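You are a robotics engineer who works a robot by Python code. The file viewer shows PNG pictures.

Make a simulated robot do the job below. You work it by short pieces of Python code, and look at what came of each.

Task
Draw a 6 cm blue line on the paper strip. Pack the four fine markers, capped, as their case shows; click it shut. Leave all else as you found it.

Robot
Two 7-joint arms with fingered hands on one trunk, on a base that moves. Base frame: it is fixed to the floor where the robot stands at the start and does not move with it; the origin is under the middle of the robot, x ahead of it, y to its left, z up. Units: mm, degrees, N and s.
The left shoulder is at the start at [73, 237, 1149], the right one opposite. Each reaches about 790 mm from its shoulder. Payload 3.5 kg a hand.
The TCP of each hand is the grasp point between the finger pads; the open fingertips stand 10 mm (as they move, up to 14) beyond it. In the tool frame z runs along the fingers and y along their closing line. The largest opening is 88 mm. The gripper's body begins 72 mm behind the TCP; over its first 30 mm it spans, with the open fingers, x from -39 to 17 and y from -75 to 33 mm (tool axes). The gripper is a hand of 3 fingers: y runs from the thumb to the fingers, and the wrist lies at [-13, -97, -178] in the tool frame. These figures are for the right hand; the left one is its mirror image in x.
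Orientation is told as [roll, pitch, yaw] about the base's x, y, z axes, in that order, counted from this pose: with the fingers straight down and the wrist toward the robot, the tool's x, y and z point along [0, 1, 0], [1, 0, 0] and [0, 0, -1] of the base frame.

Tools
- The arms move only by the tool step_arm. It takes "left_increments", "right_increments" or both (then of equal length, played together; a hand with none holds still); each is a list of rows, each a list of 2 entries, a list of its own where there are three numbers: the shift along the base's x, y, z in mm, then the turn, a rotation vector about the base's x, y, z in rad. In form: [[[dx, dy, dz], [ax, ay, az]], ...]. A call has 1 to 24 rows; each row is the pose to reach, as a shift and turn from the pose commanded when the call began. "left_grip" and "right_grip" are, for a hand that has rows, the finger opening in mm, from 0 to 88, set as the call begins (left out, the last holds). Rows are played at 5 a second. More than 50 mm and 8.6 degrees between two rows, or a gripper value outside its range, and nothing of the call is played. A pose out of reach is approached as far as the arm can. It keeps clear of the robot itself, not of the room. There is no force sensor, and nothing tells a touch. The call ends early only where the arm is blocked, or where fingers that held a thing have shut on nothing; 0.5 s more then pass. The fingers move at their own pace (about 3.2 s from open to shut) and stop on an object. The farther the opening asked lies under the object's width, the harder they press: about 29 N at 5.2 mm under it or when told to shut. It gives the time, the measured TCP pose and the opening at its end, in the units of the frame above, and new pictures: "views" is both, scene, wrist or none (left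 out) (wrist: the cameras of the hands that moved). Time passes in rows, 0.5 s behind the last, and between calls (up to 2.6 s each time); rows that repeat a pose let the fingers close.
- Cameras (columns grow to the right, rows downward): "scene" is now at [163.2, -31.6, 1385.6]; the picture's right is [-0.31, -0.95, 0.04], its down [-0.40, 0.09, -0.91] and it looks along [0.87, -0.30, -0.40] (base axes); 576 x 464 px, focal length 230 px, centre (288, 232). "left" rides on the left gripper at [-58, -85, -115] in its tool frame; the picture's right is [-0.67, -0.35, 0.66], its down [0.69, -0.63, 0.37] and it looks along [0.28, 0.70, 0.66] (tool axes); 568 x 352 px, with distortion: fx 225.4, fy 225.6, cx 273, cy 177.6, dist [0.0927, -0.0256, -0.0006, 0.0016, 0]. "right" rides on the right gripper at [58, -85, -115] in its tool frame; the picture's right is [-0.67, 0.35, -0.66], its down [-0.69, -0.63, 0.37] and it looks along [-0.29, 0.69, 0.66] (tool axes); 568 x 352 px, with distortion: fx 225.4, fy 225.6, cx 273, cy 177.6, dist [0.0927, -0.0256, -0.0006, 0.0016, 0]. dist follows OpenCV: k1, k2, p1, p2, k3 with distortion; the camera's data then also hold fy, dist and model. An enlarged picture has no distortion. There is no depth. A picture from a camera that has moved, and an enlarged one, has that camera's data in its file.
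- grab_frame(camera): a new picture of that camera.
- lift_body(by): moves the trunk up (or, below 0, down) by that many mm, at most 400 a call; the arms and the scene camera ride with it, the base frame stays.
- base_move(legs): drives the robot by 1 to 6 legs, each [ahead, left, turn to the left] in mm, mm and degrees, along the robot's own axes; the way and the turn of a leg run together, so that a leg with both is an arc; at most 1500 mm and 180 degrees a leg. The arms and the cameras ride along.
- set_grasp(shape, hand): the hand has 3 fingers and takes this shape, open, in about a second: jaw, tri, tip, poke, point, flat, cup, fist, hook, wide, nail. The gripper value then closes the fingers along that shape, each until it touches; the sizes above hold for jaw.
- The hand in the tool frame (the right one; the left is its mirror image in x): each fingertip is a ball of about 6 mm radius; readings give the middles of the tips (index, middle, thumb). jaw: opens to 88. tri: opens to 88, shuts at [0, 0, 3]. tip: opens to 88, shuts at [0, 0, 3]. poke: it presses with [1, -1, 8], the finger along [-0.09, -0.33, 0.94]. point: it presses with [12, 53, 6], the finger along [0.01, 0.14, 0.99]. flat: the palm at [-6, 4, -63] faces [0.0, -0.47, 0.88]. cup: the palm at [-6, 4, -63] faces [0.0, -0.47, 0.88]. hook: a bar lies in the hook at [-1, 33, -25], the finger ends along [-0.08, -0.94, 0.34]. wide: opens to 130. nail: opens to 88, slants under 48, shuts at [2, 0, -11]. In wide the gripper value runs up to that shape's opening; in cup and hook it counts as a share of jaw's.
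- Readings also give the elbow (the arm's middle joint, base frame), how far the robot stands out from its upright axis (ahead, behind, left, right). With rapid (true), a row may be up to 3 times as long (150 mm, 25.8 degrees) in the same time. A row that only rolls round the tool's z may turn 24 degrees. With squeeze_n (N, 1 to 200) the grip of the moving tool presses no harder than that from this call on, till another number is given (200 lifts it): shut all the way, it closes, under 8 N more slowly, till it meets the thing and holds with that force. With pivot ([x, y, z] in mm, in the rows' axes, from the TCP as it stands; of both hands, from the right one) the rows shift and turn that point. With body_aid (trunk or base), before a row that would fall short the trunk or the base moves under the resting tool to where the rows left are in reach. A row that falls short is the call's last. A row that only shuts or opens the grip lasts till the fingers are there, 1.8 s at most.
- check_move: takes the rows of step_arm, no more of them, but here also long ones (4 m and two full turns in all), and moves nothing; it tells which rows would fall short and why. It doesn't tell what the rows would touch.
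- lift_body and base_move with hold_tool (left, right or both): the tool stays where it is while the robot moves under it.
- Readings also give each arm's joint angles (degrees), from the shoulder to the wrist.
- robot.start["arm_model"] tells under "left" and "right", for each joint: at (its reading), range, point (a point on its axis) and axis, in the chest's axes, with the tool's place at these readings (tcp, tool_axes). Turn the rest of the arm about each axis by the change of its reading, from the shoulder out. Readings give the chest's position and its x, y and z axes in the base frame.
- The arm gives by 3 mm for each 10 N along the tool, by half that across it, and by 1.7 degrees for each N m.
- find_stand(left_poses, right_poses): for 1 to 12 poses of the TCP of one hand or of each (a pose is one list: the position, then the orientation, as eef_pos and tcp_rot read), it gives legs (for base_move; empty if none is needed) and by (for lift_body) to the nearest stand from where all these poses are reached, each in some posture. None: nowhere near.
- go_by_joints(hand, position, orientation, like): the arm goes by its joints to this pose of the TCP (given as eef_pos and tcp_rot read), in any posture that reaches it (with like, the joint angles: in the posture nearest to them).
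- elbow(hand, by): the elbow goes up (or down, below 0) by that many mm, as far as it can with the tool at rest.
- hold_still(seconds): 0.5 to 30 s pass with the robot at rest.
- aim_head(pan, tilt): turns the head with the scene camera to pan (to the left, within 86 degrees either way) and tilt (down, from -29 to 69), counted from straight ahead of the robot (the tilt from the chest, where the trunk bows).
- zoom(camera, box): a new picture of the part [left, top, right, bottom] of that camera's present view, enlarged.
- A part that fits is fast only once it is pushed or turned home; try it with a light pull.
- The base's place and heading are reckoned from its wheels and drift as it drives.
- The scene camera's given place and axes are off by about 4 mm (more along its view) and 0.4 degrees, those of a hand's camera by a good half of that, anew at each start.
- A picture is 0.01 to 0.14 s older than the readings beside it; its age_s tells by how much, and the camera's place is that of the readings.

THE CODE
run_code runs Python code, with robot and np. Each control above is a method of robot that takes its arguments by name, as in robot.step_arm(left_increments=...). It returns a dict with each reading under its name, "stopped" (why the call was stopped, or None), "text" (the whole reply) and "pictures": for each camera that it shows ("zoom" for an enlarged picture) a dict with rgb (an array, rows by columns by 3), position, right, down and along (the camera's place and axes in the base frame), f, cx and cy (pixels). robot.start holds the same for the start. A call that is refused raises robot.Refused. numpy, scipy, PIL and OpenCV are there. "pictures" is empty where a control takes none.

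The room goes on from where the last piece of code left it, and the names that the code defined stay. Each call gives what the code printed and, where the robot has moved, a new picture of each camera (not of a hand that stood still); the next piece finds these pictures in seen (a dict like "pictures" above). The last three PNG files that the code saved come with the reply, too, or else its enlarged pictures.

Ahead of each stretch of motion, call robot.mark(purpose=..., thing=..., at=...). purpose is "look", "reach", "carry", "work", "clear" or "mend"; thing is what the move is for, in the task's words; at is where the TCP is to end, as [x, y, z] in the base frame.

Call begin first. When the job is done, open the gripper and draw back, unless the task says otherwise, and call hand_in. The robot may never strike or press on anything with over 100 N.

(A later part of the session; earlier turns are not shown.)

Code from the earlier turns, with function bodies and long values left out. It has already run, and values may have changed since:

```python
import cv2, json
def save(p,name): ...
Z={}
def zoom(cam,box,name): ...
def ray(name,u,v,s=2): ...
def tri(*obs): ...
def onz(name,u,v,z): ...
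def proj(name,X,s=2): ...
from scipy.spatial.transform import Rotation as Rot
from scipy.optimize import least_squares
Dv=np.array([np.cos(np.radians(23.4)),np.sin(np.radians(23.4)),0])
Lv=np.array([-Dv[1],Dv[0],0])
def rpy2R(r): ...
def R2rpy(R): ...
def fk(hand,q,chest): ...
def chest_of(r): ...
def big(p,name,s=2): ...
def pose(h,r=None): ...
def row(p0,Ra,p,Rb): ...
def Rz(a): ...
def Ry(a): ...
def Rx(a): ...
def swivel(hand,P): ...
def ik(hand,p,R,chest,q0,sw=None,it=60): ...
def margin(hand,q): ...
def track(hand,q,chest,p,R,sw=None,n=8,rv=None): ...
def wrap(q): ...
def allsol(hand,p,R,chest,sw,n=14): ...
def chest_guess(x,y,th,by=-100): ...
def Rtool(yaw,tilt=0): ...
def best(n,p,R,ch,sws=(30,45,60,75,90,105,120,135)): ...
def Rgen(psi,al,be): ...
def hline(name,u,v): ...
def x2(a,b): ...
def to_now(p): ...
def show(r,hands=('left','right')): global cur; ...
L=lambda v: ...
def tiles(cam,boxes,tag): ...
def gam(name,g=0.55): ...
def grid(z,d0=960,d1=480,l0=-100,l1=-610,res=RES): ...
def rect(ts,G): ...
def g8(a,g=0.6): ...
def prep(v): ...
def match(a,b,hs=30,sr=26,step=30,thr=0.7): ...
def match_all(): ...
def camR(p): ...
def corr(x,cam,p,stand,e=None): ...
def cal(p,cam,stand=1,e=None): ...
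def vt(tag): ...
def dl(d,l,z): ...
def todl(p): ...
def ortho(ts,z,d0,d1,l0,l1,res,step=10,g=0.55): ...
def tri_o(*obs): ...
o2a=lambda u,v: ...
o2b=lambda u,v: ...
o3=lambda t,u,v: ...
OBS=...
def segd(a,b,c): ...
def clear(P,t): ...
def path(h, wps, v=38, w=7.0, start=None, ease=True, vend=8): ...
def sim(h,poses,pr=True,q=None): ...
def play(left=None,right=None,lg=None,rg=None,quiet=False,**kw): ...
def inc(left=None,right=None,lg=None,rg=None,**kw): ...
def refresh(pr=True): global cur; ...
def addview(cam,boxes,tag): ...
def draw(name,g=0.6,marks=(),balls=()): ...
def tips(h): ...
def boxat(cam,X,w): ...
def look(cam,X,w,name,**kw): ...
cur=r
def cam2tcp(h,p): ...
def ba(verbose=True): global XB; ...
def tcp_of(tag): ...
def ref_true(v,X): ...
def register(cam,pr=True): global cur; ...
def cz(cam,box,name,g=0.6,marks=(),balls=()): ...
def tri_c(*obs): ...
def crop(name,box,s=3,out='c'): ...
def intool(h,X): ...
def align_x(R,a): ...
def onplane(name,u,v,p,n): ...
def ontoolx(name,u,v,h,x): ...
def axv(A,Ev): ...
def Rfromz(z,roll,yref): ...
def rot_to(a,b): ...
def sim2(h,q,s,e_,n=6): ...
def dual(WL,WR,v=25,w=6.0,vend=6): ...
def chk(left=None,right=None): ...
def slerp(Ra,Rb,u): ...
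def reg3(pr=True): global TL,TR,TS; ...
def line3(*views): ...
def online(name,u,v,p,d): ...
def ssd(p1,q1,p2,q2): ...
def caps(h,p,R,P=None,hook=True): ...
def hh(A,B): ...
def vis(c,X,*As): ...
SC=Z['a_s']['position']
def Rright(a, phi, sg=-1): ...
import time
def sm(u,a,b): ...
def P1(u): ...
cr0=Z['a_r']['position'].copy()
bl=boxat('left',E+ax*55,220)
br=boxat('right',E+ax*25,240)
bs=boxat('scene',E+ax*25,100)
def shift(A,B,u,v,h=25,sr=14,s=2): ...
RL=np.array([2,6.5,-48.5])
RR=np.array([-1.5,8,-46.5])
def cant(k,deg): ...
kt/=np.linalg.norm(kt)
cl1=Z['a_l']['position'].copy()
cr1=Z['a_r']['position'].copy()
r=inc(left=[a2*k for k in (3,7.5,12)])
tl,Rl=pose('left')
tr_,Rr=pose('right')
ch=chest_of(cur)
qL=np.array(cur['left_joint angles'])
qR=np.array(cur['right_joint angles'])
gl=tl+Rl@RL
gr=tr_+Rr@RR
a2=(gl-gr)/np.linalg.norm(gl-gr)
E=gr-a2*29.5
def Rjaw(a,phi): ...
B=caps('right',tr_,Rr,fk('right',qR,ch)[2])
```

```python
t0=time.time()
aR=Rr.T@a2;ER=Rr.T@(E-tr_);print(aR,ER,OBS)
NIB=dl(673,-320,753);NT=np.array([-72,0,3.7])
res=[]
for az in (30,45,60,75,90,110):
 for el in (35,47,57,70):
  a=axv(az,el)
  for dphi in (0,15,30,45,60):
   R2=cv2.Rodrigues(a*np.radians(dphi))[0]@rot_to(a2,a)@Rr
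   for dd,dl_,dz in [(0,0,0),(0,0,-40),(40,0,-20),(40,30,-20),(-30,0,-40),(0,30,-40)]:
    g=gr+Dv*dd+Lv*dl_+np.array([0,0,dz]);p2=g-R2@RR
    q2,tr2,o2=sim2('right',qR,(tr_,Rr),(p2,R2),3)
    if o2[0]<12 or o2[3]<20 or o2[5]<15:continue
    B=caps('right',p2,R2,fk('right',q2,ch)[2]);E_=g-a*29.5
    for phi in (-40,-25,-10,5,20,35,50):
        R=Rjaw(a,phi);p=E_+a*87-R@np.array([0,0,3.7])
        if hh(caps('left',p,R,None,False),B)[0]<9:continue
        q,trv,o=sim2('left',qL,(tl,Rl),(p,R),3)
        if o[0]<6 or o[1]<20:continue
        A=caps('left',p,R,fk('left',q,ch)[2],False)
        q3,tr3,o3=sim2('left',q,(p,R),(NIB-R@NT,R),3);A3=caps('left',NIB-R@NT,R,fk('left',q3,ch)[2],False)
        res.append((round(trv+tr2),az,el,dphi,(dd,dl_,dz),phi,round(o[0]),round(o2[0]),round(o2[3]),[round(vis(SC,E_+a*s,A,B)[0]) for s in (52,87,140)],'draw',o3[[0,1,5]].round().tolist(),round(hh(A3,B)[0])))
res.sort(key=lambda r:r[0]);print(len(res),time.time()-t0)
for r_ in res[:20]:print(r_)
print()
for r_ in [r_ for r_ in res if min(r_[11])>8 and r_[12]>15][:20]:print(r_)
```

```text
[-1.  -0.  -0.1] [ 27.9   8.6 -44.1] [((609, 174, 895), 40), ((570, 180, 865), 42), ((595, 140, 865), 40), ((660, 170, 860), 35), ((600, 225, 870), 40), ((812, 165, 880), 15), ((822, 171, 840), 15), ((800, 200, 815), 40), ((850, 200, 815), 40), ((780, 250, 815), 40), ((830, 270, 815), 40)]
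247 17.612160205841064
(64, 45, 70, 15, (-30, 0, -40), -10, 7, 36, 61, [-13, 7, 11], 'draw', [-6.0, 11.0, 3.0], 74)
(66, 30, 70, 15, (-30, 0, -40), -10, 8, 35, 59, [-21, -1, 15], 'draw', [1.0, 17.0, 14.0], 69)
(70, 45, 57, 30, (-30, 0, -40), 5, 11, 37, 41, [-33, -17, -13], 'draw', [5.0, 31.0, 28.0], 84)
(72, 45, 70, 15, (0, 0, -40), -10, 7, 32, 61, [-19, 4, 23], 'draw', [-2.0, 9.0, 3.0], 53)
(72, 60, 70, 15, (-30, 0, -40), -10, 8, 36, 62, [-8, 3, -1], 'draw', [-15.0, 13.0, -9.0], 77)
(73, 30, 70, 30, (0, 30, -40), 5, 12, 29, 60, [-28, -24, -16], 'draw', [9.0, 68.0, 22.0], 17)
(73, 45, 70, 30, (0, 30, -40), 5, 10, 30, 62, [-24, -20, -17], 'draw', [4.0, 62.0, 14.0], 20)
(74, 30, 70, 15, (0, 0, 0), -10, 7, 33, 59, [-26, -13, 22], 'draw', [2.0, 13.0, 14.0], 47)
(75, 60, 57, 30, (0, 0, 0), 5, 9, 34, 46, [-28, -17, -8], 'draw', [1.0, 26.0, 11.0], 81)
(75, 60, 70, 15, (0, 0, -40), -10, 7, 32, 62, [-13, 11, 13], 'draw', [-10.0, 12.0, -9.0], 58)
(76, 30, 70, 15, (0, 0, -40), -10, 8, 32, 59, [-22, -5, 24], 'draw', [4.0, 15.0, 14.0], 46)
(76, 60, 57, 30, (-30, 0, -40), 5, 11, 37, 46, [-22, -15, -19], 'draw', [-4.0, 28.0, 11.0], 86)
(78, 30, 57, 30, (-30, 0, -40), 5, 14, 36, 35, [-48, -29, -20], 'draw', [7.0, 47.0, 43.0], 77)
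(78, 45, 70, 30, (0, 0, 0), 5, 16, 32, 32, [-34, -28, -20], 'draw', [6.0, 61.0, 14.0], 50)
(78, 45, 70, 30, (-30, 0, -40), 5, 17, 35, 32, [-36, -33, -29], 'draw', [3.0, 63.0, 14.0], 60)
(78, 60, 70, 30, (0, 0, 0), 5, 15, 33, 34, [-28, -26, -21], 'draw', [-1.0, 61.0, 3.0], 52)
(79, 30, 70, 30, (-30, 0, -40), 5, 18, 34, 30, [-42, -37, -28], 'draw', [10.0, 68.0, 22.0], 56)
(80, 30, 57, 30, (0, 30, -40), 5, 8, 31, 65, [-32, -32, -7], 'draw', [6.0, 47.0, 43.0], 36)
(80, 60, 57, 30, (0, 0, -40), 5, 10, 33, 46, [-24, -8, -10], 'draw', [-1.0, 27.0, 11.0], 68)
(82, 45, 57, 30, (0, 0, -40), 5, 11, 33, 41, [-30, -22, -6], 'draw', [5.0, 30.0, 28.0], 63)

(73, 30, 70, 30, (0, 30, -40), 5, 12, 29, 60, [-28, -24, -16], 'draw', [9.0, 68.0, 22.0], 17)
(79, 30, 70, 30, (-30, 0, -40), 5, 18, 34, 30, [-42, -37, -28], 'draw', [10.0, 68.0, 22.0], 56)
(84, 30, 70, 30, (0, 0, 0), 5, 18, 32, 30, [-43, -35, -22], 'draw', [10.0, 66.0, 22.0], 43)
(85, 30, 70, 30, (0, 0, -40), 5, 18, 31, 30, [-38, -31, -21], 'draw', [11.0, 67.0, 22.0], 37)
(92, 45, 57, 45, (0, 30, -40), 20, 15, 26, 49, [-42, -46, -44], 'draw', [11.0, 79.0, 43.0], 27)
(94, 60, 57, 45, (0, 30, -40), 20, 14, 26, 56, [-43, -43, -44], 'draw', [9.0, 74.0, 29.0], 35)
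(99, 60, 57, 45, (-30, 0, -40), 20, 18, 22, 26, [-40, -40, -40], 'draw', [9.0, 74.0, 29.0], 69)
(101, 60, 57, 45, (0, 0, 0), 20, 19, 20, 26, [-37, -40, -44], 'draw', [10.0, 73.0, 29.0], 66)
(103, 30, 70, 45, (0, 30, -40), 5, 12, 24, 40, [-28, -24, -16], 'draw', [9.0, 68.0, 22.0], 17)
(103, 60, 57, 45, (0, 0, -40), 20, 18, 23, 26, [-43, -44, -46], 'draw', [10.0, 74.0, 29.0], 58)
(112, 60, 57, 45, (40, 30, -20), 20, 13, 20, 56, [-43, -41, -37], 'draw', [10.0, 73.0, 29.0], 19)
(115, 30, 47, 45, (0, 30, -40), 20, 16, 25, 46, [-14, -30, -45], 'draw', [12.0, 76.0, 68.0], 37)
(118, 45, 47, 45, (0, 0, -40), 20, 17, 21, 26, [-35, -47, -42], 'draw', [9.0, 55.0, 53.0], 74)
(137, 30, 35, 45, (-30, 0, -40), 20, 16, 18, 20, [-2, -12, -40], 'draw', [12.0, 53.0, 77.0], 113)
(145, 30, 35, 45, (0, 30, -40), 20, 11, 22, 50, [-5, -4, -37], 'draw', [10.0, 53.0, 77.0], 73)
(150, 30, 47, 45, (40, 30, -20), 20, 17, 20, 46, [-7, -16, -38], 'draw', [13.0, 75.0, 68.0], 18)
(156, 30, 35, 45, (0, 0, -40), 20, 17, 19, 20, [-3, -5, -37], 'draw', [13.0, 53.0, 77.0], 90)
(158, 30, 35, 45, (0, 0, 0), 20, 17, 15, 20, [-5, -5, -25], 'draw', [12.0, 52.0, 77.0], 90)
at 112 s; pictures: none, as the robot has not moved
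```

```python
aF=axv(47,57);gF=gr+Lv*24+np.array([0,0,-38]);RJ=Rjaw(aF,18)
ext=lambda R,u:cv2.Rodrigues(Rot.from_matrix(R).as_rotvec()*u)[0]
Ra=rot_to(a2,aF)
Run=Rl@cv2.Rodrigues(-kt*np.radians(12))[0]   # uncanted
N=19;WL=[];WR=[]
rows=[0,1,2,3,5,8,10,12,14,16,18,19];ys=[6.5,9,12,14,16,17,15,8,3,1,0,0];zs=[-48.5,-48,-47,-46,-44,-42,-40,-34,-20,2,23,30]
q1=qL.copy();q2=qR.copy()
for i in range(1,N+1):
    u=sm(i,2,N);Q=ext(Ra,u);a=Q@a2;g=gr+(gF-gr)*u
    R2=cv2.Rodrigues(a*np.radians(45*sm(i,2,16)))[0]@Q@Rr;WR.append((g-R2@RR,R2))
    R=ext(Run@Rl.T,sm(i,-0.5,4))@Rl;R=Q@ext(Ra.T@RJ@Run.T,sm(i,7,18))@R
    s_=119.9+(102-119.9)*sm(i,8,N);m=np.array([2,np.interp(i,rows,ys),np.interp(i,rows,zs)])
    WL.append((g+a*(s_-29.5)-R@m,R))
    q1,e1,P1_=ik('left',*WL[-1],ch,q1);q2,e2,P2_=ik('right',*WR[-1],ch,q2)
    A=caps('left',*WL[-1],P1_);B=caps('right',*WR[-1],P2_);d_=hh(A,B);wall=min((min(a@Lv,b@Lv)-r+625,k) for k,(a,b,r) in B.items())
    print(i,q1.round(),q2.round(),round(d_[0]),d_[1:],round(wall[0]),wall[1],(m-R.T@a*29).round())
chk(WL,WR)
```

```text
1 [ 143.   52. -117.  127.  108. -121.  126.] [ 71.  13. -31.  95.  85. -88. -80.] 25 ('thenar', 'palm') 72 elb [-26.   6. -43.]
2 [ 142.   54. -115.  127.  108. -120.  121.] [ 71.  13. -31.  95.  85. -88. -80.] 24 ('thumb', 'palm') 72 elb [-26.  11. -42.]
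3 [ 142.   55. -113.  128.  108. -119.  116.] [ 72.  13. -31.  95.  86. -88. -80.] 22 ('thumb', 'palm') 71 elb [-26.  15. -40.]
4 [ 141.   56. -112.  128.  108. -118.  114.] [ 72.  13. -31.  94.  88. -88. -81.] 22 ('thumb', 'palm') 69 elb [-26.  16. -39.]
5 [ 141.   56. -112.  128.  108. -118.  114.] [ 72.  13. -30.  92.  92. -89. -83.] 21 ('thumb', 'palm') 67 elb [-26.  17. -38.]
6 [ 141.   57. -112.  128.  108. -118.  113.] [ 73.  12. -30.  89.  96. -90. -85.] 20 ('thumb', 'palm') 65 elb [-26.  18. -38.]
7 [ 141.   57. -112.  128.  108. -118.  113.] [ 74.  12. -30.  86. 101. -92. -88.] 20 ('thumb', 'palm') 62 elb [-26.  18. -37.]
8 [ 140.   57. -112.  129.  107. -118.  113.] [ 75.  12. -30.  82. 107. -94. -90.] 19 ('thumb', 'palm') 60 elb [-26.  18. -36.]
9 [ 140.   57. -112.  129.  106. -118.  113.] [ 76.  11. -30.  78. 113. -96. -93.] 18 ('thumb', 'palm') 59 elb [-27.  17. -36.]
10 [ 139.   56. -113.  130.  105. -118.  113.] [ 77.  10. -30.  74. 118. -99. -95.] 17 ('thumb', 'palm') 58 elb [-27.  16. -35.]
11 [ 139.   55. -113.  130.  104. -119.  113.] [  78.    9.  -30.   69.  124. -103.  -97.] 14 ('thumb', 'palm') 59 elb [-27.  12. -33.]
12 [ 138.   54. -114.  130.  102. -119.  113.] [  80.    8.  -30.   64.  129. -106.  -98.] 10 ('thumb', 'palm') 56 wrist [-27.   9. -31.]
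13 [ 139.   53. -114.  130.  102. -120.  114.] [  81.    7.  -30.   60.  133. -109.  -99.] 5 ('thumb', 'palm') 52 wrist [-27.   6. -25.]
14 [ 139.   51. -114.  130.  101. -121.  115.] [  82.    6.  -30.   56.  136. -111. -100.] -4 ('thumb', 'flange') 50 wrist [-27.   3. -18.]
15 [ 140.   49. -115.  130.  102. -122.  116.] [  82.    5.  -30.   54.  138. -113. -101.] -12 ('thumb', 'flange') 49 wrist [-27.   2.  -8.]
16 [ 140.   47. -115.  130.  103. -123.  117.] [  82.    5.  -30.   53.  139. -113. -101.] -18 ('thumb', 'flange') 50 wrist [-27.   1.   3.]
17 [ 141.   45. -114.  130.  104. -123.  118.] [  82.    5.  -30.   53.  139. -113. -101.] -20 ('thumb', 'flange') 50 wrist [-27.   1.  13.]
18 [ 142.   43. -114.  129.  106. -124.  119.] [  82.    4.  -30.   53.  138. -113. -101.] -17 ('thumb', 'flange') 51 wrist [-27.  -0.  23.]
19 [ 143.   42. -113.  129.  107. -124.  119.] [  82.    4.  -30.   53.  138. -113. -101.] -14 ('thumb', 'flange') 51 wrist [-27.  -0.  30.]
['every row is in reach']
at 112 s; pictures: scene
```

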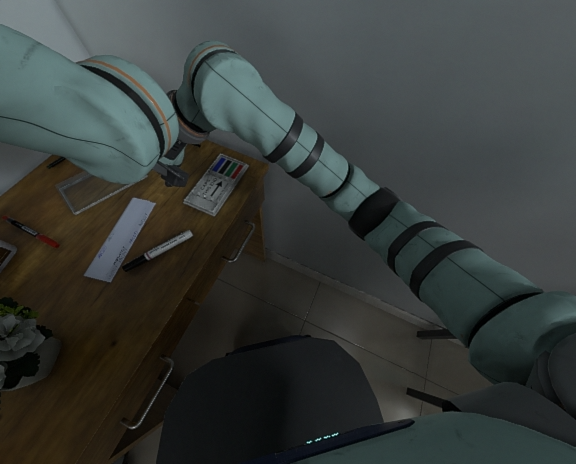

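```python
WL=[];WR=[];q1=qL.copy();q2=qR.copy();mn=[]
for i in range(1,N+1):
    u=sm(i,2,N);Q=ext(Ra,u);a=Q@a2;g=gr+(gF-gr)*u
    R2=cv2.Rodrigues(a*np.radians(45*sm(i,2,16)))[0]@Q@Rr;WR.append((g-R2@RR,R2))
    R=ext(Run@Rl.T,sm(i,-0.5,4))@Rl;R=Q@ext(Ra.T@RJ@Run.T,sm(i,7,18))@R
    s_=119.9+(135-119.9)*sm(i,8,17);m=np.array([2,np.interp(i,rows,ys),np.interp(i,rows,zs)])
    WL.append((g+a*(s_-29.5)-R@m,R))
    q1,e1,P1_=ik('left',*WL[-1],ch,q1);q2,e2,P2_=ik('right',*WR[-1],ch,q2)
    mn.append(round(hh(caps('left',*WL[-1],P1_),caps('right',*WR[-1],P2_))[0]))
print(mn)
assert min(mn)>=6
robot.mark(purpose='mend',thing='blue marker',at=L(WL[-1][0]))
r=play(WL,WR,lg=88)
if r['stopped'] is None:
    r=robot.set_grasp(shape='jaw',hand='left');show(r,['left'])
reg3()
tr_,Rr=pose('right');E=tr_+Rr@ER;a2=Rr@aR
mk=[E+a2*s for s in (0,48.5,87,143)]
look('left',E+a2*90,260,'a_l',marks=mk);look('scene',E+a2*70,150,'a_s',marks=mk);look('right',E+a2*50,300,'a_r',marks=mk)
```

```text
[25, 24, 22, 22, 21, 20, 20, 19, 19, 20, 20, 19, 14, 9, 6, 4, 4, 5, 7]
Traceback (most recent call last):
  File "code103", line 11, in <module>
    assert min(mn)>=6
           ^^^^^^^^^^
AssertionError
at 112 s; pictures: none, as the robot has not moved
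```

```python
WL=[];WR=[];q1=qL.copy();q2=qR.copy();mn=[]
for i in range(1,N+1):
    u=sm(i,2,N);Q=ext(Ra,u);a=Q@a2;g=gr+(gF-gr)*u
    R2=cv2.Rodrigues(a*np.radians(45*sm(i,2,16)))[0]@Q@Rr;WR.append((g-R2@RR,R2))
    R=ext(Run@Rl.T,sm(i,-0.5,4))@Rl;R=Q@ext(Ra.T@RJ@Run.T,sm(i,7,18))@R
    s_=119.9+(143-119.9)*sm(i,7,17);m=np.array([2,np.interp(i,rows,ys),np.interp(i,rows,zs[:-2]+[20,25])])
    WL.append((g+a*(s_-29.5)-R@m,R))
    q1,e1,P1_=ik('left',*WL[-1],ch,q1);q2,e2,P2_=ik('right',*WR[-1],ch,q2)
    mn.append(round(hh(caps('left',*WL[-1],P1_),caps('right',*WR[-1],P2_))[0]))
print(mn)
assert min(mn)>=6
robot.mark(purpose='mend',thing='blue marker',at=L(WL[-1][0]))
r=play(WL,WR,lg=88)
if r['stopped'] is None:
    r=robot.set_grasp(shape='jaw',hand='left');show(r,['left'])
reg3()
tr_,Rr=pose('right');E=tr_+Rr@ER;a2=Rr@aR
mk=[E+a2*s for s in (0,48.5,87,143)]
look('left',E+a2*90,260,'a_l',marks=mk);look('scene',E+a2*70,150,'a_s',marks=mk);look('right',E+a2*50,300,'a_r',marks=mk)
```

```text
[25, 24, 22, 22, 21, 20, 20, 20, 21, 22, 24, 22, 18, 15, 12, 11, 11, 11, 13]
t 116.6 stopped: None
  left [707.8, -87.8, 989.4] [57.1, -3.0, -48.0] w 39.9 q [145.5, 51.4, -111.5, 131.2, 106.8, -123.9, 111.4] elb [638.1, 116.5, 1244.9] l -147 sw 132 tips [[-7.3, 27.6, -14.0], [8.8, 31.1, -8.1], [-41.0, 41.6, -34.7]]
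  right [710.8, -95.1, 852.0] [-52.9, -3.7, 144.6] w 0.0 q [82.5, 5.6, -32.4, 54.2, 139.7, -110.8, -101.2] elb [437.4, -320.4, 915.9] l -468 sw 40 tips [[7.1, 0.0, -55.5], [-8.5, -1.9, -57.0], [42.5, 39.4, -34.9]]
  chest [242.9, -8.7, 1035.1] [0.8222, -0.4892, -0.291] base [191.7, 20.7, -30.8] [657.0, 264.0, 381.0, 308.0]
["left joints allow a turn about the tool's z of: [110.0, -50.0]", "right joints allow a turn about the tool's z of: [100.0, -40.0]"]
t 117.5 stopped: None
  left [708.1, -89.2, 988.7] [57.1, -3.0, -48.0] w 83.6 q [145.4, 51.4, -111.4, 131.1, 106.8, -123.9, 111.2] elb [638.1, 116.5, 1244.9] l -147 sw 132 tips [[-4.4, 49.4, 2.2], [8.6, 50.2, 3.1], [-6.4, -44.4, 2.9]]
  chest [242.8, -8.7, 1035.1] [0.8222, -0.4892, -0.2909] base [191.7, 20.7, -30.8] [657.0, 264.0, 381.0, 308.0]
left reg n 624 e [-0.87 -0.45  0.51 -0.04 -0.06 -0.03] res 0.06
  tcp [707.5 -86.5 988.7] dl [ 614.9 -360.4  988.7] [ 57.2  -3.  -48. ]
right reg n 569 e [-1.62  0.64 -0.02  0.02 -0.04 -0.04] res 0.05
  tcp [710.  -93.2 852.3] dl [ 614.6 -367.5  852.3] [-52.9  -3.8 144.8]
scene reg n 977 e [-0.51  0.49  0.01 -0.02 -0.02 -0.02] res 0.04
at 117 s; pictures: scene, right, left, a_l.png, a_s.png, a_r.png
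```

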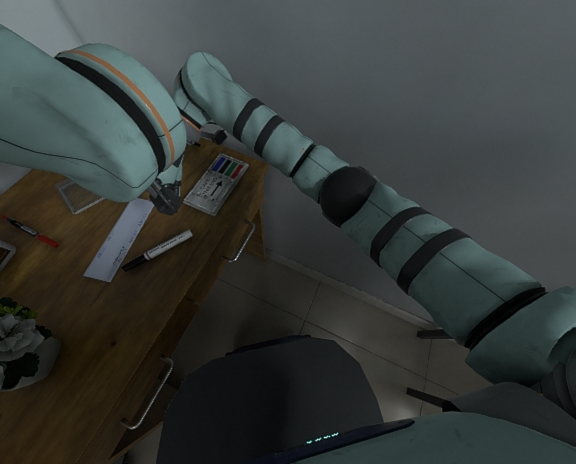

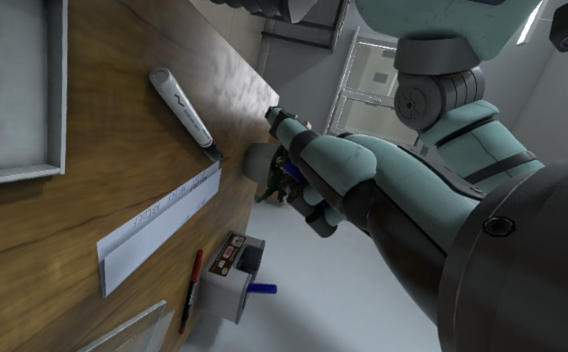

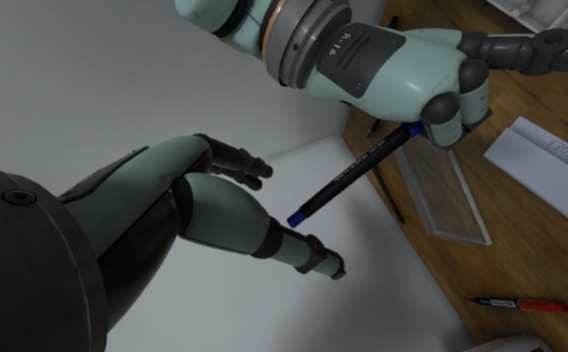

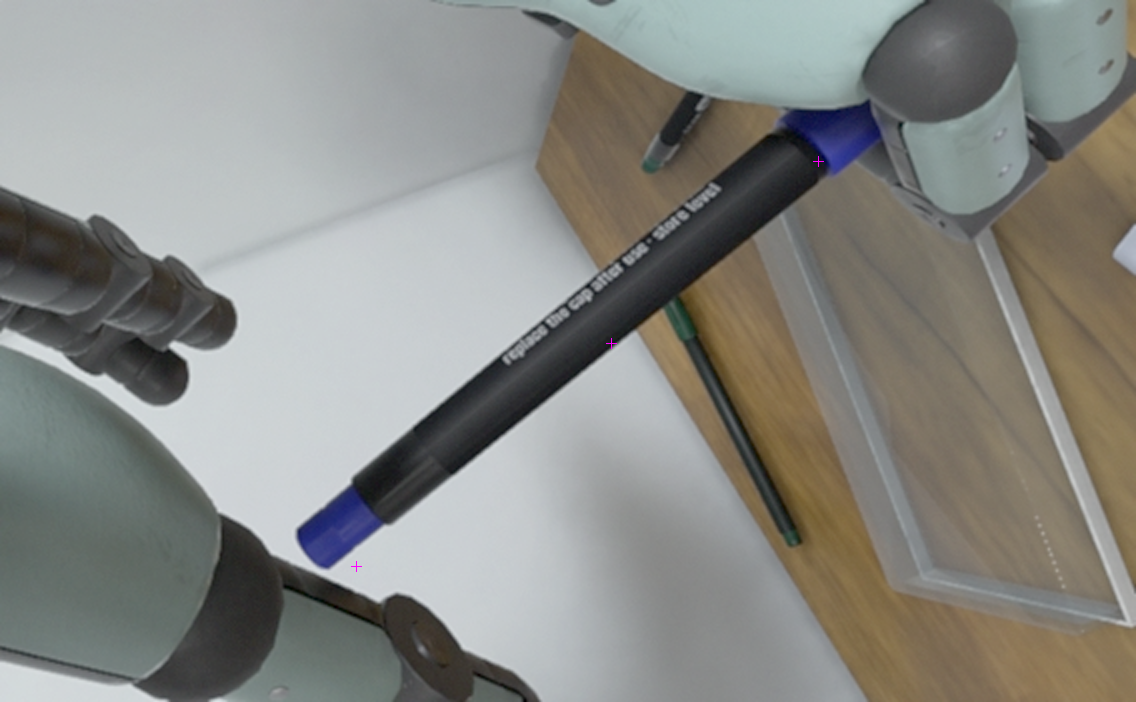

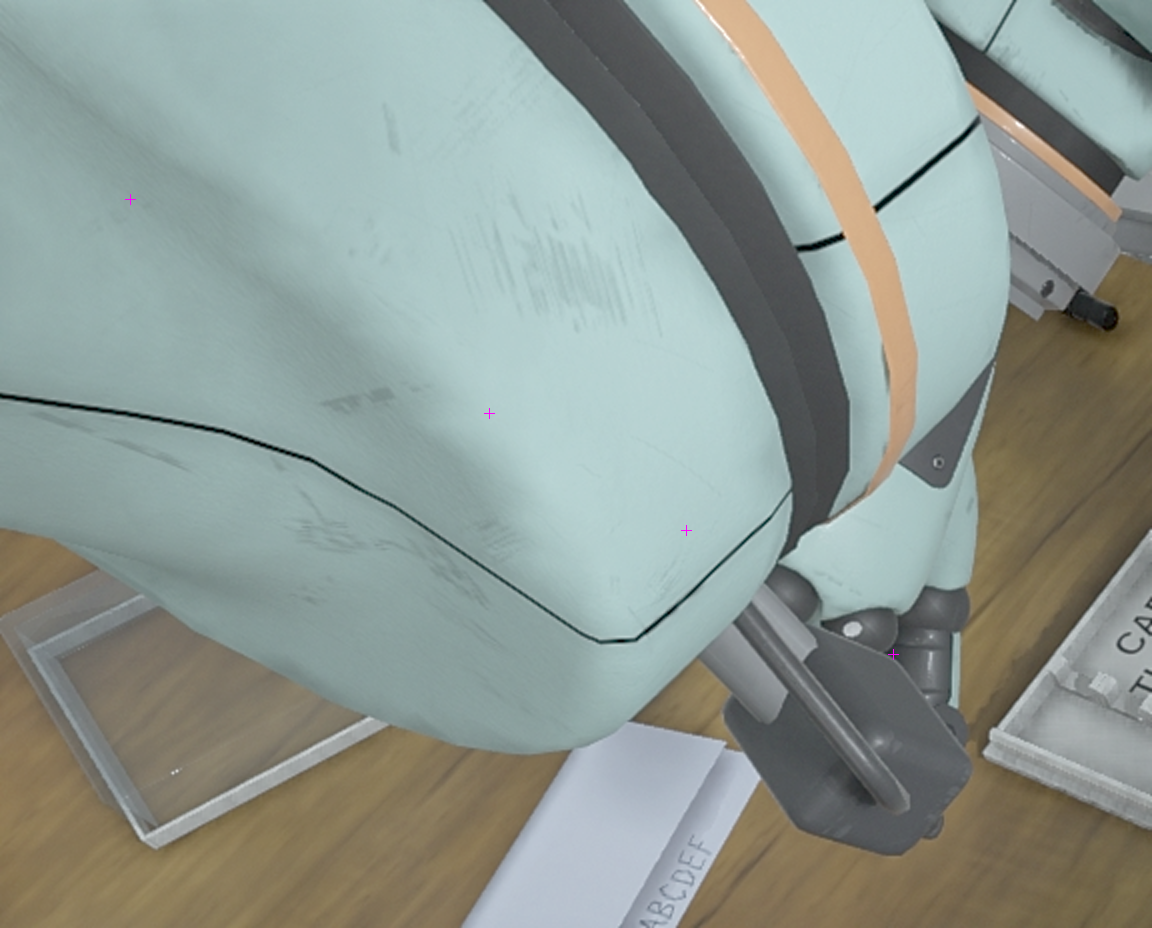

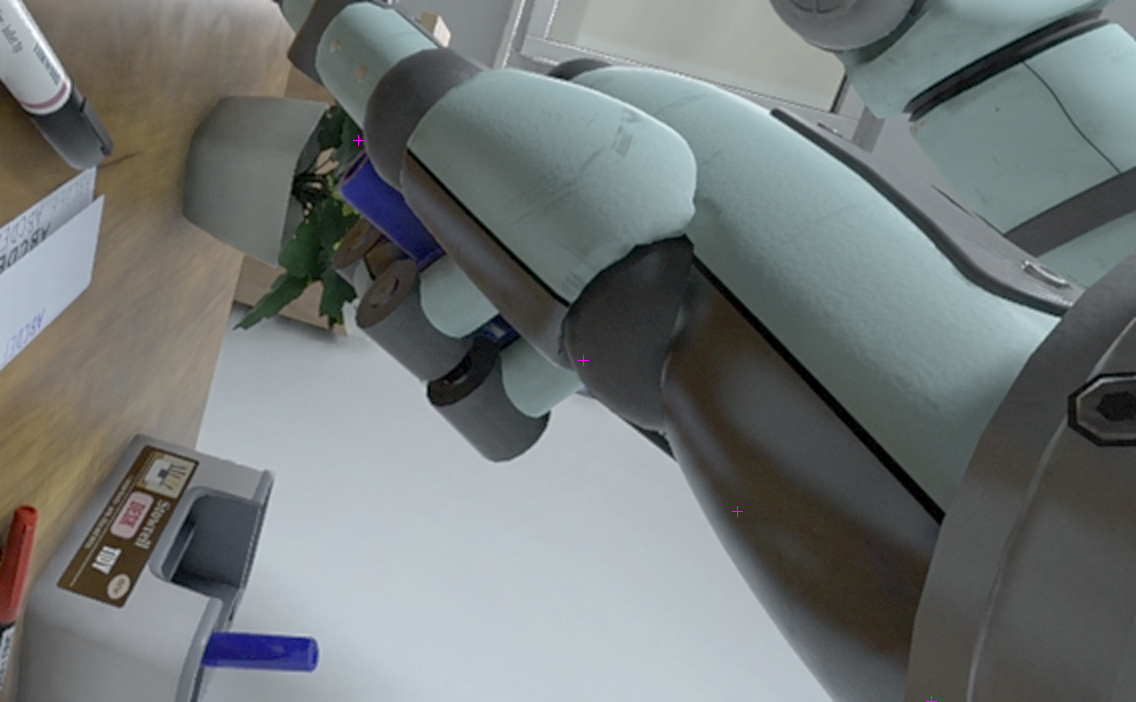

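```python
from scipy.ndimage import map_coordinates
def edges(name,p,d,ss,rad=5.2,sides=(1,-1),win=3.0,thr=25):
    # silhouette points of a dark cylinder (axis p+d*s) in zoom Z[name]; returns rays
    P=Z[name];im=np.asarray(P['rgb']).astype(float).mean(2);c=np.array(P['position']);out=[];uv=[]
    for s in ss:
        X=p+d*s;n=np.cross(d,X-c);n/=np.linalg.norm(n)
        for sg in sides:
            t=np.linspace(rad-win,rad+win,81);U=proj(P,X+sg*t[:,None]*n)/2-0.5
            if U.min()<1 or U[:,0].max()>im.shape[1]-2 or U[:,1].max()>im.shape[0]-2:continue
            v=map_coordinates(im,[U[:,1],U[:,0]],order=1);g=np.convolve(np.gradient(v),np.ones(5)/5,'same');k=8+g[8:-8].argmax()
            lo=v[max(k-12,0):k-6].mean();hi=v[k+6:k+13].mean()
            if hi-lo<thr or lo>45:continue
            j=k-6+np.argmax(v[k-6:k+7]>(lo+hi)/2)
            f=((lo+hi)/2-v[j-1])/(v[j]-v[j-1]+1e-9);tt=t[j-1]+f*(t[j]-t[j-1]);e=X+sg*tt*n-c
            out.append((c,e/np.linalg.norm(e),sg));uv.append(X+sg*tt*n)
    draw(name,0.6,uv);return out
def fitcyl(rays,p,d,rad=5.2,sr=0.03,w=None):
    b1=np.cross(d,[0,0,1.]);b1/=np.linalg.norm(b1);b2=np.cross(d,b1)
    C=np.array([r[0] for r in rays]);D=np.array([r[1] for r in rays]);S=np.array([r[2] for r in rays])
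    def mk(x):
        dd=d+b1*x[2]/50+b2*x[3]/50;return p+b1*x[0]+b2*x[1],dd/np.linalg.norm(dd)
    def f(x):
        pp,dd=mk(x);n=np.cross(dd,D);n/=np.linalg.norm(n,axis=1)[:,None]
        return np.r_[(((C-pp)*n).sum(1)*S-(rad+x[4]))/0.1,x[4]/sr*3]
    o=least_squares(f,np.zeros(5),loss='soft_l1');print('n',len(rays),'rad',round(rad+o.x[4],3),'res',np.median(np.abs(o.fun[:-1])).round(2)*0.1)
    return mk(o.x)
c,d1=ray('a_l',368,500);c,d2=ray('a_l',803,152);n=np.cross(d1,d2);n/=np.linalg.norm(n)
A_=E+a2*48;B_=E+a2*140;A_-=n*((A_-c)@n);B_-=n*((B_-c)@n);a3=(B_-A_)/np.linalg.norm(B_-A_);E3=A_-a3*48
look('left',E3+a3*88,150,'c_l1');RY1=edges('c_l1',E3,a3,np.arange(56,119,2.))
pp,dd=fitcyl(RY1,E3+a3*88,a3);print(intool('left',pp),pose('left')[1].T@dd*100,intool('right',pp-dd*58))
look('right',E3+a3*68,96,'c_r1',marks=[pp-dd*k for k in (40,20,0)])
```

```text
n 55 rad 5.198 res 0.012
[-52.9   8.1  24.3] [ 99.1  -2.8 -12.8] [ -2.5  -0.1 -41.6]
at 117 s; pictures: c_l1.png, c_r1.png
```

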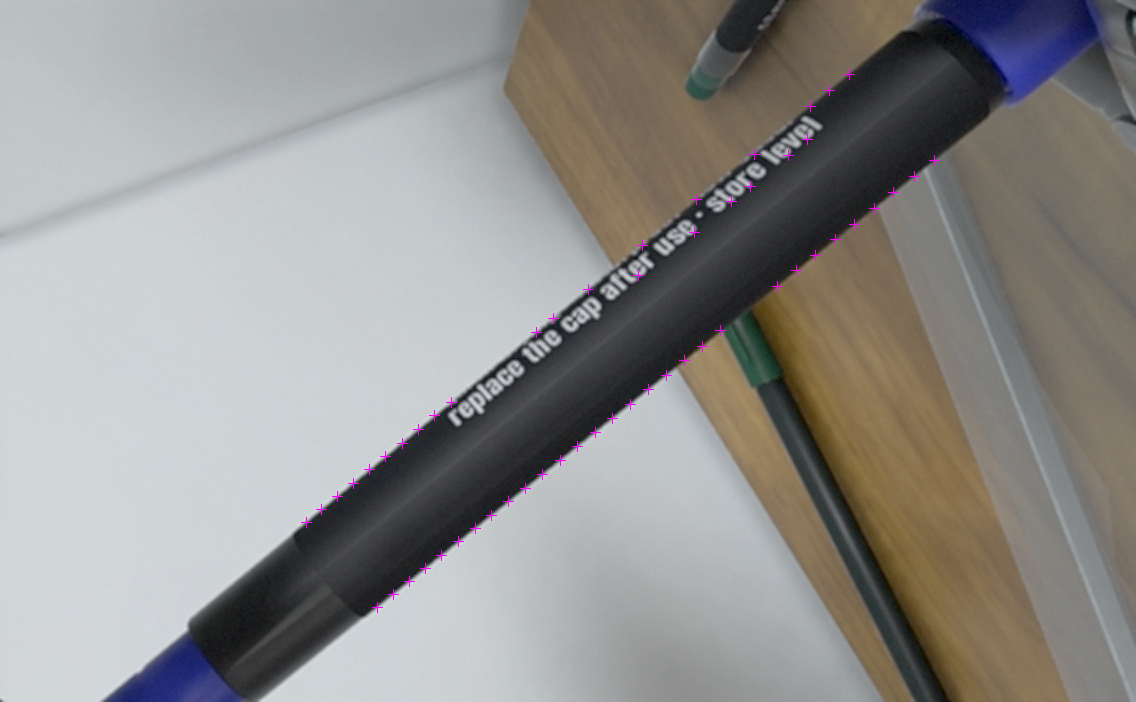

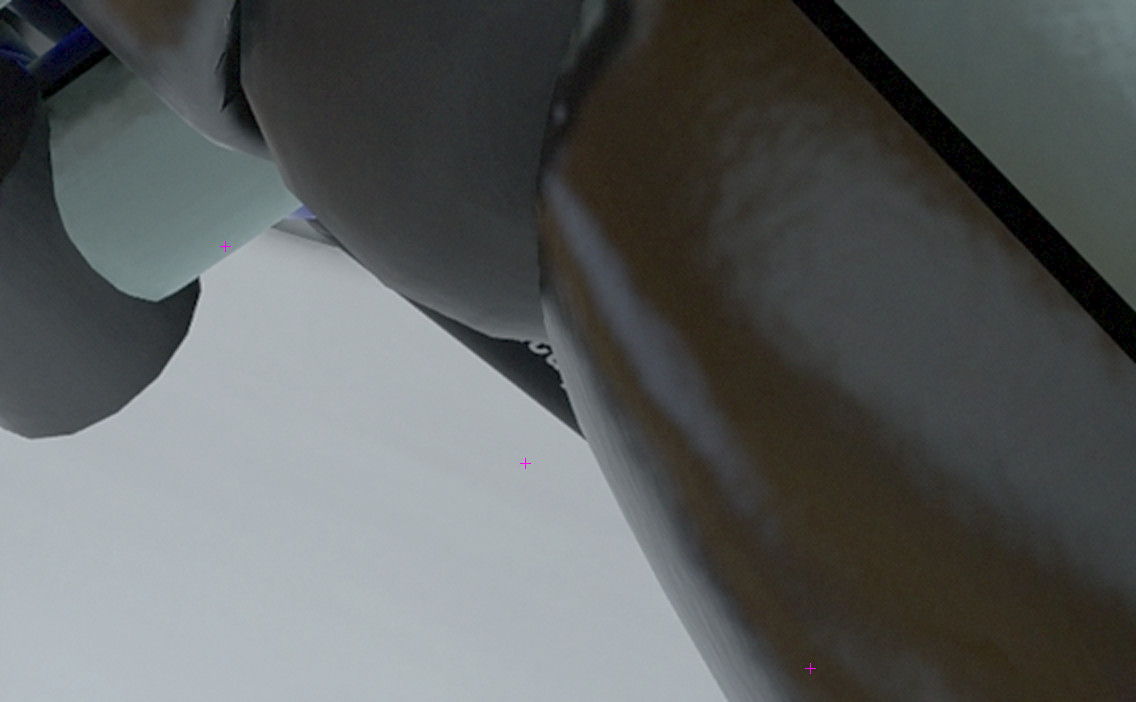

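```python
def mray(name,u,v,p,d):
    c,e=ray(name,u,v);n=np.cross(d,e);return (c,e,np.sign((c-p)@n))
RYr=[mray('c_r1',410+170*k,303+131*k,E+a2*60,a2) for k in np.linspace(0,1,8)]
pp,dd=fitcyl(RY1+RYr,E3+a3*88,a3,sr=3);print(intool('left',pp),pose('left')[1].T@dd*100,intool('right',pp-dd*58),pose('right')[1].T@dd*100)
T=online('a_l',312,552,pp,dd);M=online('a_l',806,150,pp,dd);print('rim-tail',np.linalg.norm(T-M),intool('right',M),intool('left',T))
E3=M-dd*48.5;a3=dd
look('right',E3+a3*20,150,'c_r2',marks=[E3,E3+a3*10,E3+a3*20],balls=[(E3+a3*2,4.2),(E3+a3*20,5.1)])
print([ (online('a_l',*uv,pp,dd)-E3)@a3 for uv in ((368,502),(432,450))])
```

```text
n 63 rad 4.965 res 0.018
[-52.9   3.9  18. ] [ 99.4  -1.7 -11.1] [ -2.1   6.3 -47.4] [-98.3   2.4 -18.2]
rim-tail 95.05112574013069 [-20.5   6.8 -50.8] [ 2.5  3.  11.8]
[np.float64(131.09992930789767), np.float64(117.82438305873042)]
at 117 s; pictures: c_r2.png
```

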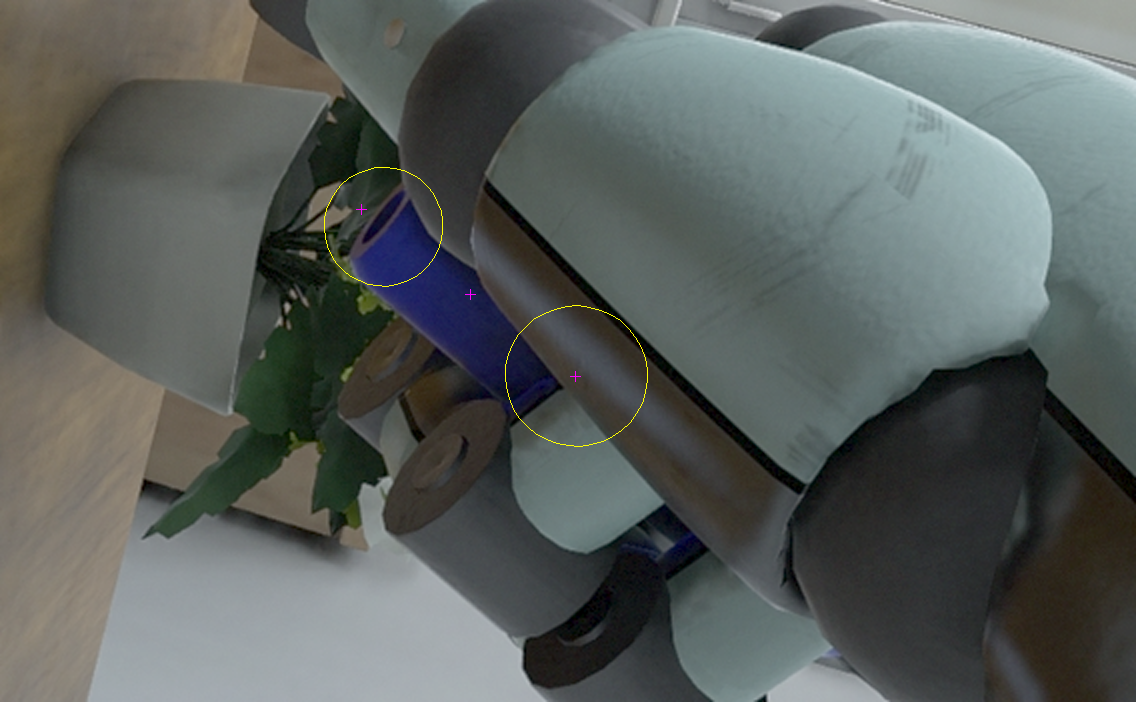

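```python
tr_,Rr=pose('right');aR=Rr.T@a3;ER=Rr.T@(E3-tr_)
ch=chest_of(cur);qR=np.array(cur['right_joint angles']);B=caps('right',tr_,Rr,fk('right',qR,ch)[2])
RJ=Rjaw(a3,16);SG=87;pJ=E3+a3*SG-RJ@np.array([0,0,3.7])
W=path('left',[(pJ,RJ)],v=8,w=3,vend=2.5);sim('left',W)
print([round(hh(caps('left',*w,None,False),B)[0]) for w in W],hh(caps('left',*W[-1],None,False),B))
robot.mark(purpose='reach',thing='blue marker',at=L(pJ))
r=play(left=W,lg=22)
reg3()
look('left',E3+a3*85,150,'c_l2');RY2=edges('c_l2',E3,a3,np.arange(56,118,1.5),rad=5,win=2.2)
bb=[(t,6) for t in tips('left')]
look('left',E3+a3*85,170,'a_l',balls=bb,marks=[E3+a3*s for s in (48.5,87,131)]);look('right',E3+a3*85,150,'a_r',balls=bb)
print(intool('left',E3+a3*87),pose('left')[1].T@a3*100)
```

```text
sim 10 rows; end q [ 142.   36. -119.  128.  107. -128.  125.] sw 139.0 min margin/obst/sw/wall [ 13. 141. 132. 228.]
[54, 50, 44, 38, 33, 28, 23, 17, 14, 12] (np.float64(11.810062346440532), 'thenar', 'palm')
t 119.9 stopped: None
  left [700.7, -105.2, 936.6] [63.7, -4.0, -48.1] w 22.6 q [141.9, 36.9, -118.6, 127.8, 106.9, -128.1, 124.5] elb [625.8, 40.3, 1226.2] l -212 sw 139 tips [[-5.2, 17.7, 3.1], [9.0, 17.3, 3.6], [0.0, -16.6, 2.5]]
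  chest [241.4, -8.8, 1036.5] [0.8225, -0.4893, -0.29] base [191.7, 20.7, -30.8] [657.0, 264.0, 315.0, 309.0]
["left joints allow a turn about the tool's z of: [130.0, -40.0]"]
left reg n 517 e [ 0.69  1.03 -0.14 -0.03 -0.09  0.03] res 0.05
  tcp [ 699.4 -103.5  935.6] dl [ 600.8 -372.8  935.6] [ 63.7  -4.1 -48.2]
right reg n 556 e [-1.39  0.46  0.28  0.02 -0.05 -0.03] res 0.05
  tcp [710.1 -93.5 852.6] dl [ 614.6 -367.8  852.6] [-53.   -3.8 144.8]
scene reg n 686 e [-0.26  0.28  0.07 -0.01 -0.   -0.02] res 0.04
[ 0.1 -0.5  3.9] [100.   -0.2   0.2]
at 120 s; pictures: scene, left, c_l2.png, a_l.png, a_r.png
```

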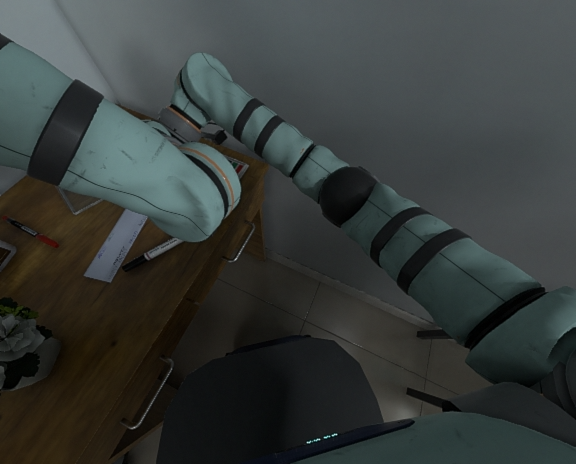

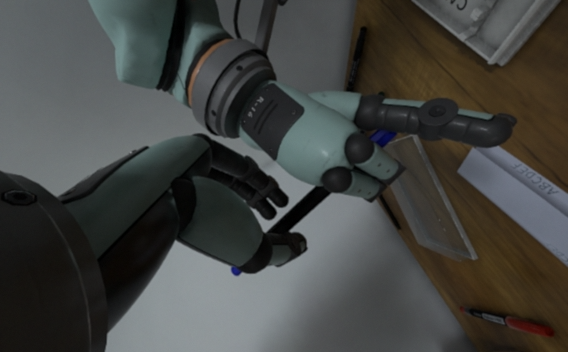

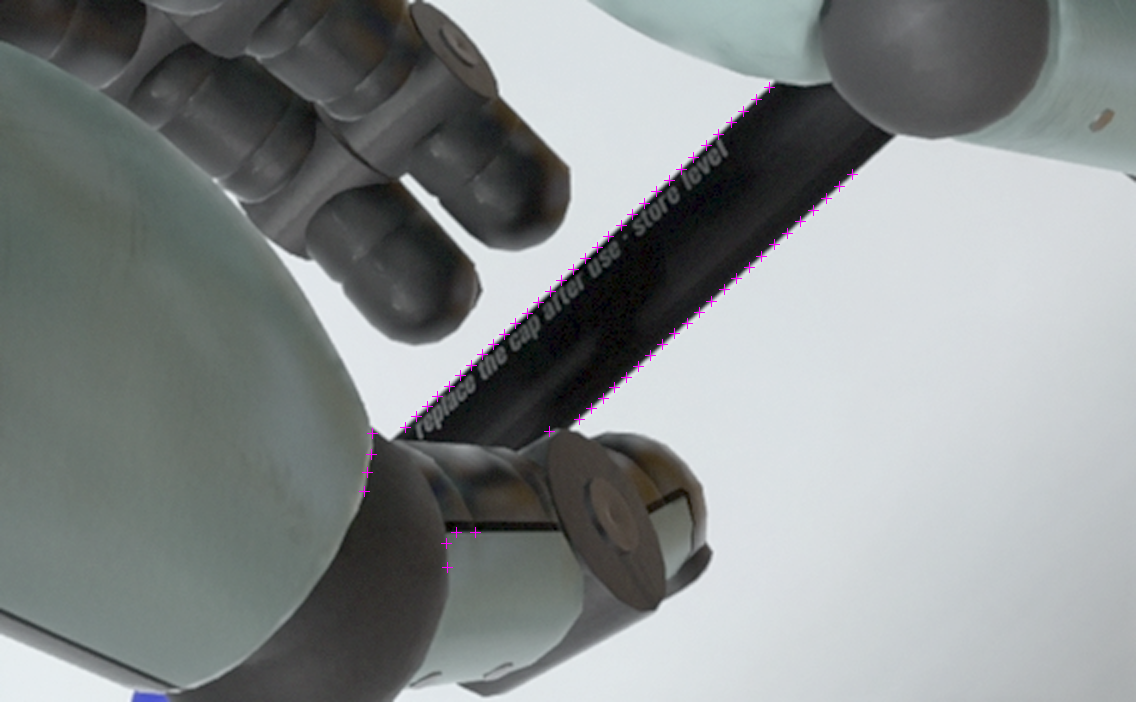

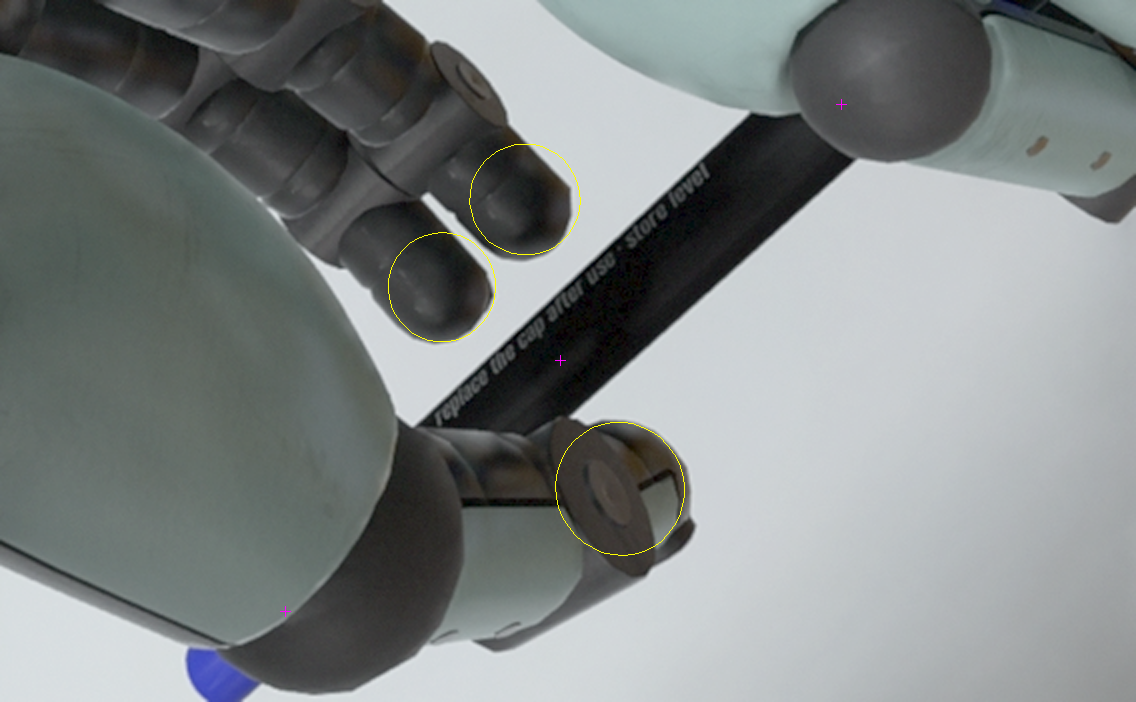

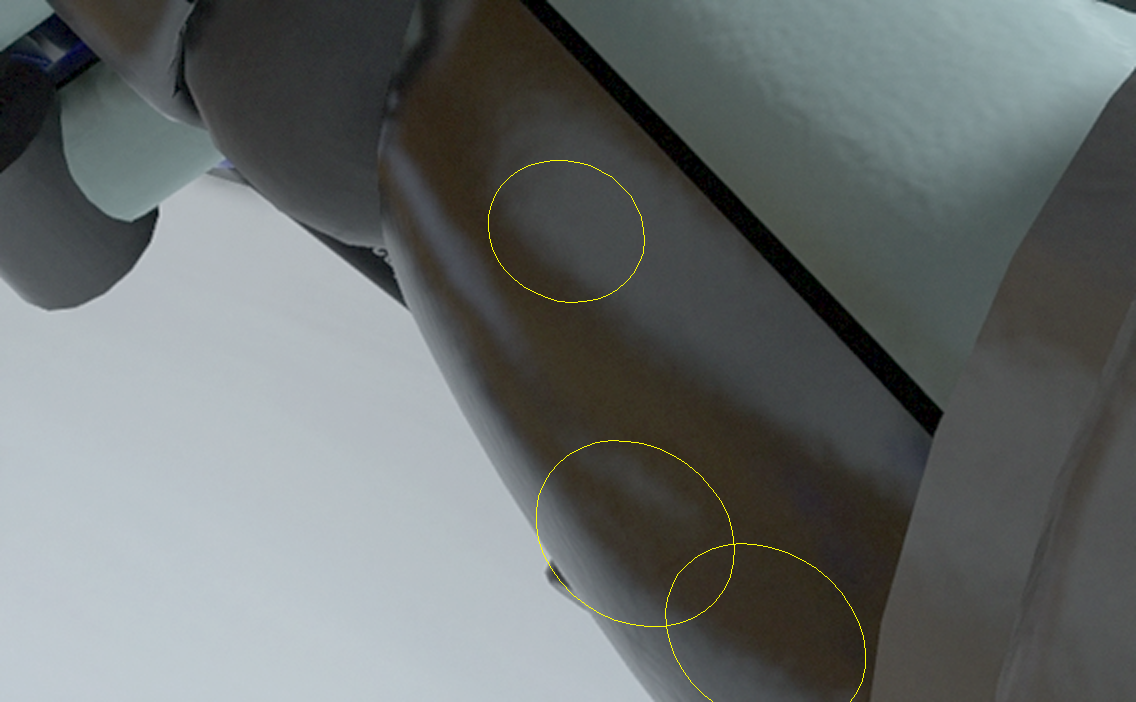

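```python
RY2=edges('c_l2',E3,a3,np.arange(57,92,1.5),rad=5,win=2.2)
for RY in (RY1+RY2,RY2+RYr,RY1+RY2+RYr):
    pp,dd=fitcyl(RY,E3+a3*87,a3,sr=3);print(intool('left',pp),pose('left')[1].T@dd*100)
pp,dd=fitcyl(RY2,E3+a3*87,a3,rad=4.965);print(intool('left',pp),pose('left')[1].T@dd*100)
print(ontoolx('a_l',517,205,'left',-5.2),ontoolx('a_l',437,289,'left',9),ontoolx('a_l',624,486,'left',0))
```

```text
n 102 rad 4.777 res 0.016
[ 0.1 -3.9 -1.3] [100.   -0.    0.3]
n 55 rad 4.997 res 0.005000000000000001
[ 0.1 -0.3  3.8] [100.    0.    0.6]
n 110 rad 4.988 res 0.08100000000000002
[ 0.1 -0.6  3.6] [100.   -1.   -0.4]
n 47 rad 4.965 res 0.007000000000000001
[ 0.1 -0.7  3.2] [100.    0.9   1.8]
[-5.2 15.7  0.5] [ 9.  16.5  2.4] [  0.  -16.1   3.5]
at 120 s; pictures: c_l2.png
```

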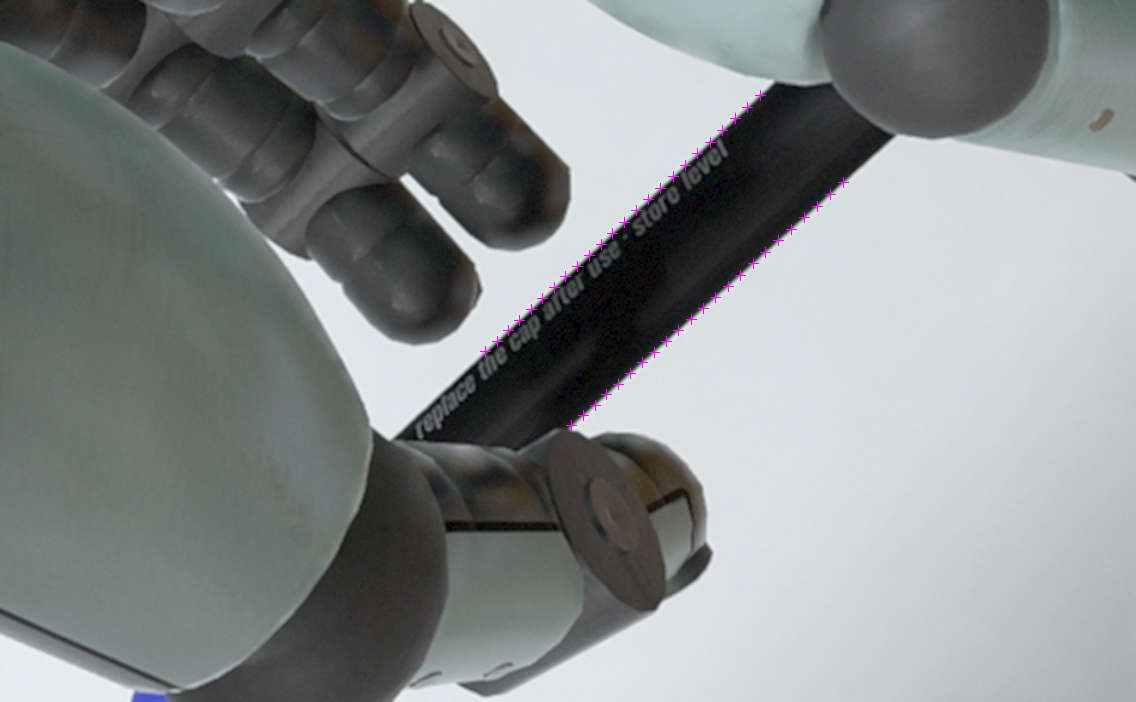

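```python
tl,Rl=pose('left');dv=Rl@np.array([0,-0.4,0.45])
bl=boxat('left',E3+a3*75,170);br=boxat('right',E3+a3*35,200)
cz('left',bl,'pre_l');cz('right',br,'pre_r')
r=inc(left=[dv]*5,lg=0,squeeze_n=12);show(r,['right'])
def chkgrip(ss=np.arange(57,80,1.5)):
    reg3(False);cz('left',bl,'c_l2');t,R=pose('left')
    RY=edges('c_l2',t+R@np.array([-SG,0,3.3]),R[:,0],ss,rad=5,win=3);pp,dd=fitcyl(RY,t+R@np.array([0,0,3.3]),R[:,0],rad=4.99)
    m=intool('left',pp);c=np.array([-85,-115]);print('marker',m,'z if y=0:',round(c[1]+(m[2]-c[1])*(0-c[0])/(m[1]-c[0]),2),R.T@dd*100)
    cz('left',bl,'a_l',balls=[(x,6) for x in tips('left')]);cz('right',br,'a_r')
chkgrip()
```

```text
t 122.1 stopped: None
  left [699.8, -105.5, 935.4] [63.7, -4.0, -48.2] w 7.1 q [142.0, 36.9, -118.8, 128.0, 106.8, -128.0, 124.6] elb [625.8, 40.3, 1226.2] l -212 sw 139 tips [[-3.9, 8.0, 3.2], [9.3, 8.2, 2.9], [0.2, -9.1, 1.4]]
  chest [241.4, -8.9, 1036.4] [0.8225, -0.4892, -0.2902] base [191.7, 20.7, -30.8] [657.0, 264.0, 316.0, 309.0]
["left joints allow a turn about the tool's z of: [130.0, -40.0]"]
t 122.1 stopped: None
  right [710.7, -95.3, 852.3] [-52.7, -3.8, 144.8] w 0.0 q [82.6, 5.6, -32.4, 54.0, 139.7, -110.9, -101.3] elb [441.4, -320.9, 917.0] l -470 sw 40 tips [[7.1, 0.0, -55.5], [-8.5, -1.9, -57.0], [42.5, 39.4, -34.9]]
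  chest [241.4, -8.9, 1036.4] [0.8225, -0.4892, -0.2902] base [191.7, 20.7, -30.8] [657.0, 264.0, 316.0, 309.0]
["left joints allow a turn about the tool's z of: [130.0, -40.0]"]
n 29 rad 4.99 res 0.009
marker [ 0.  -0.5  3.9] z if y=0: 4.68 [100.   -2.2   1.3]
at 122 s; pictures: scene, left, c_l2.png, a_l.png, a_r.png
```

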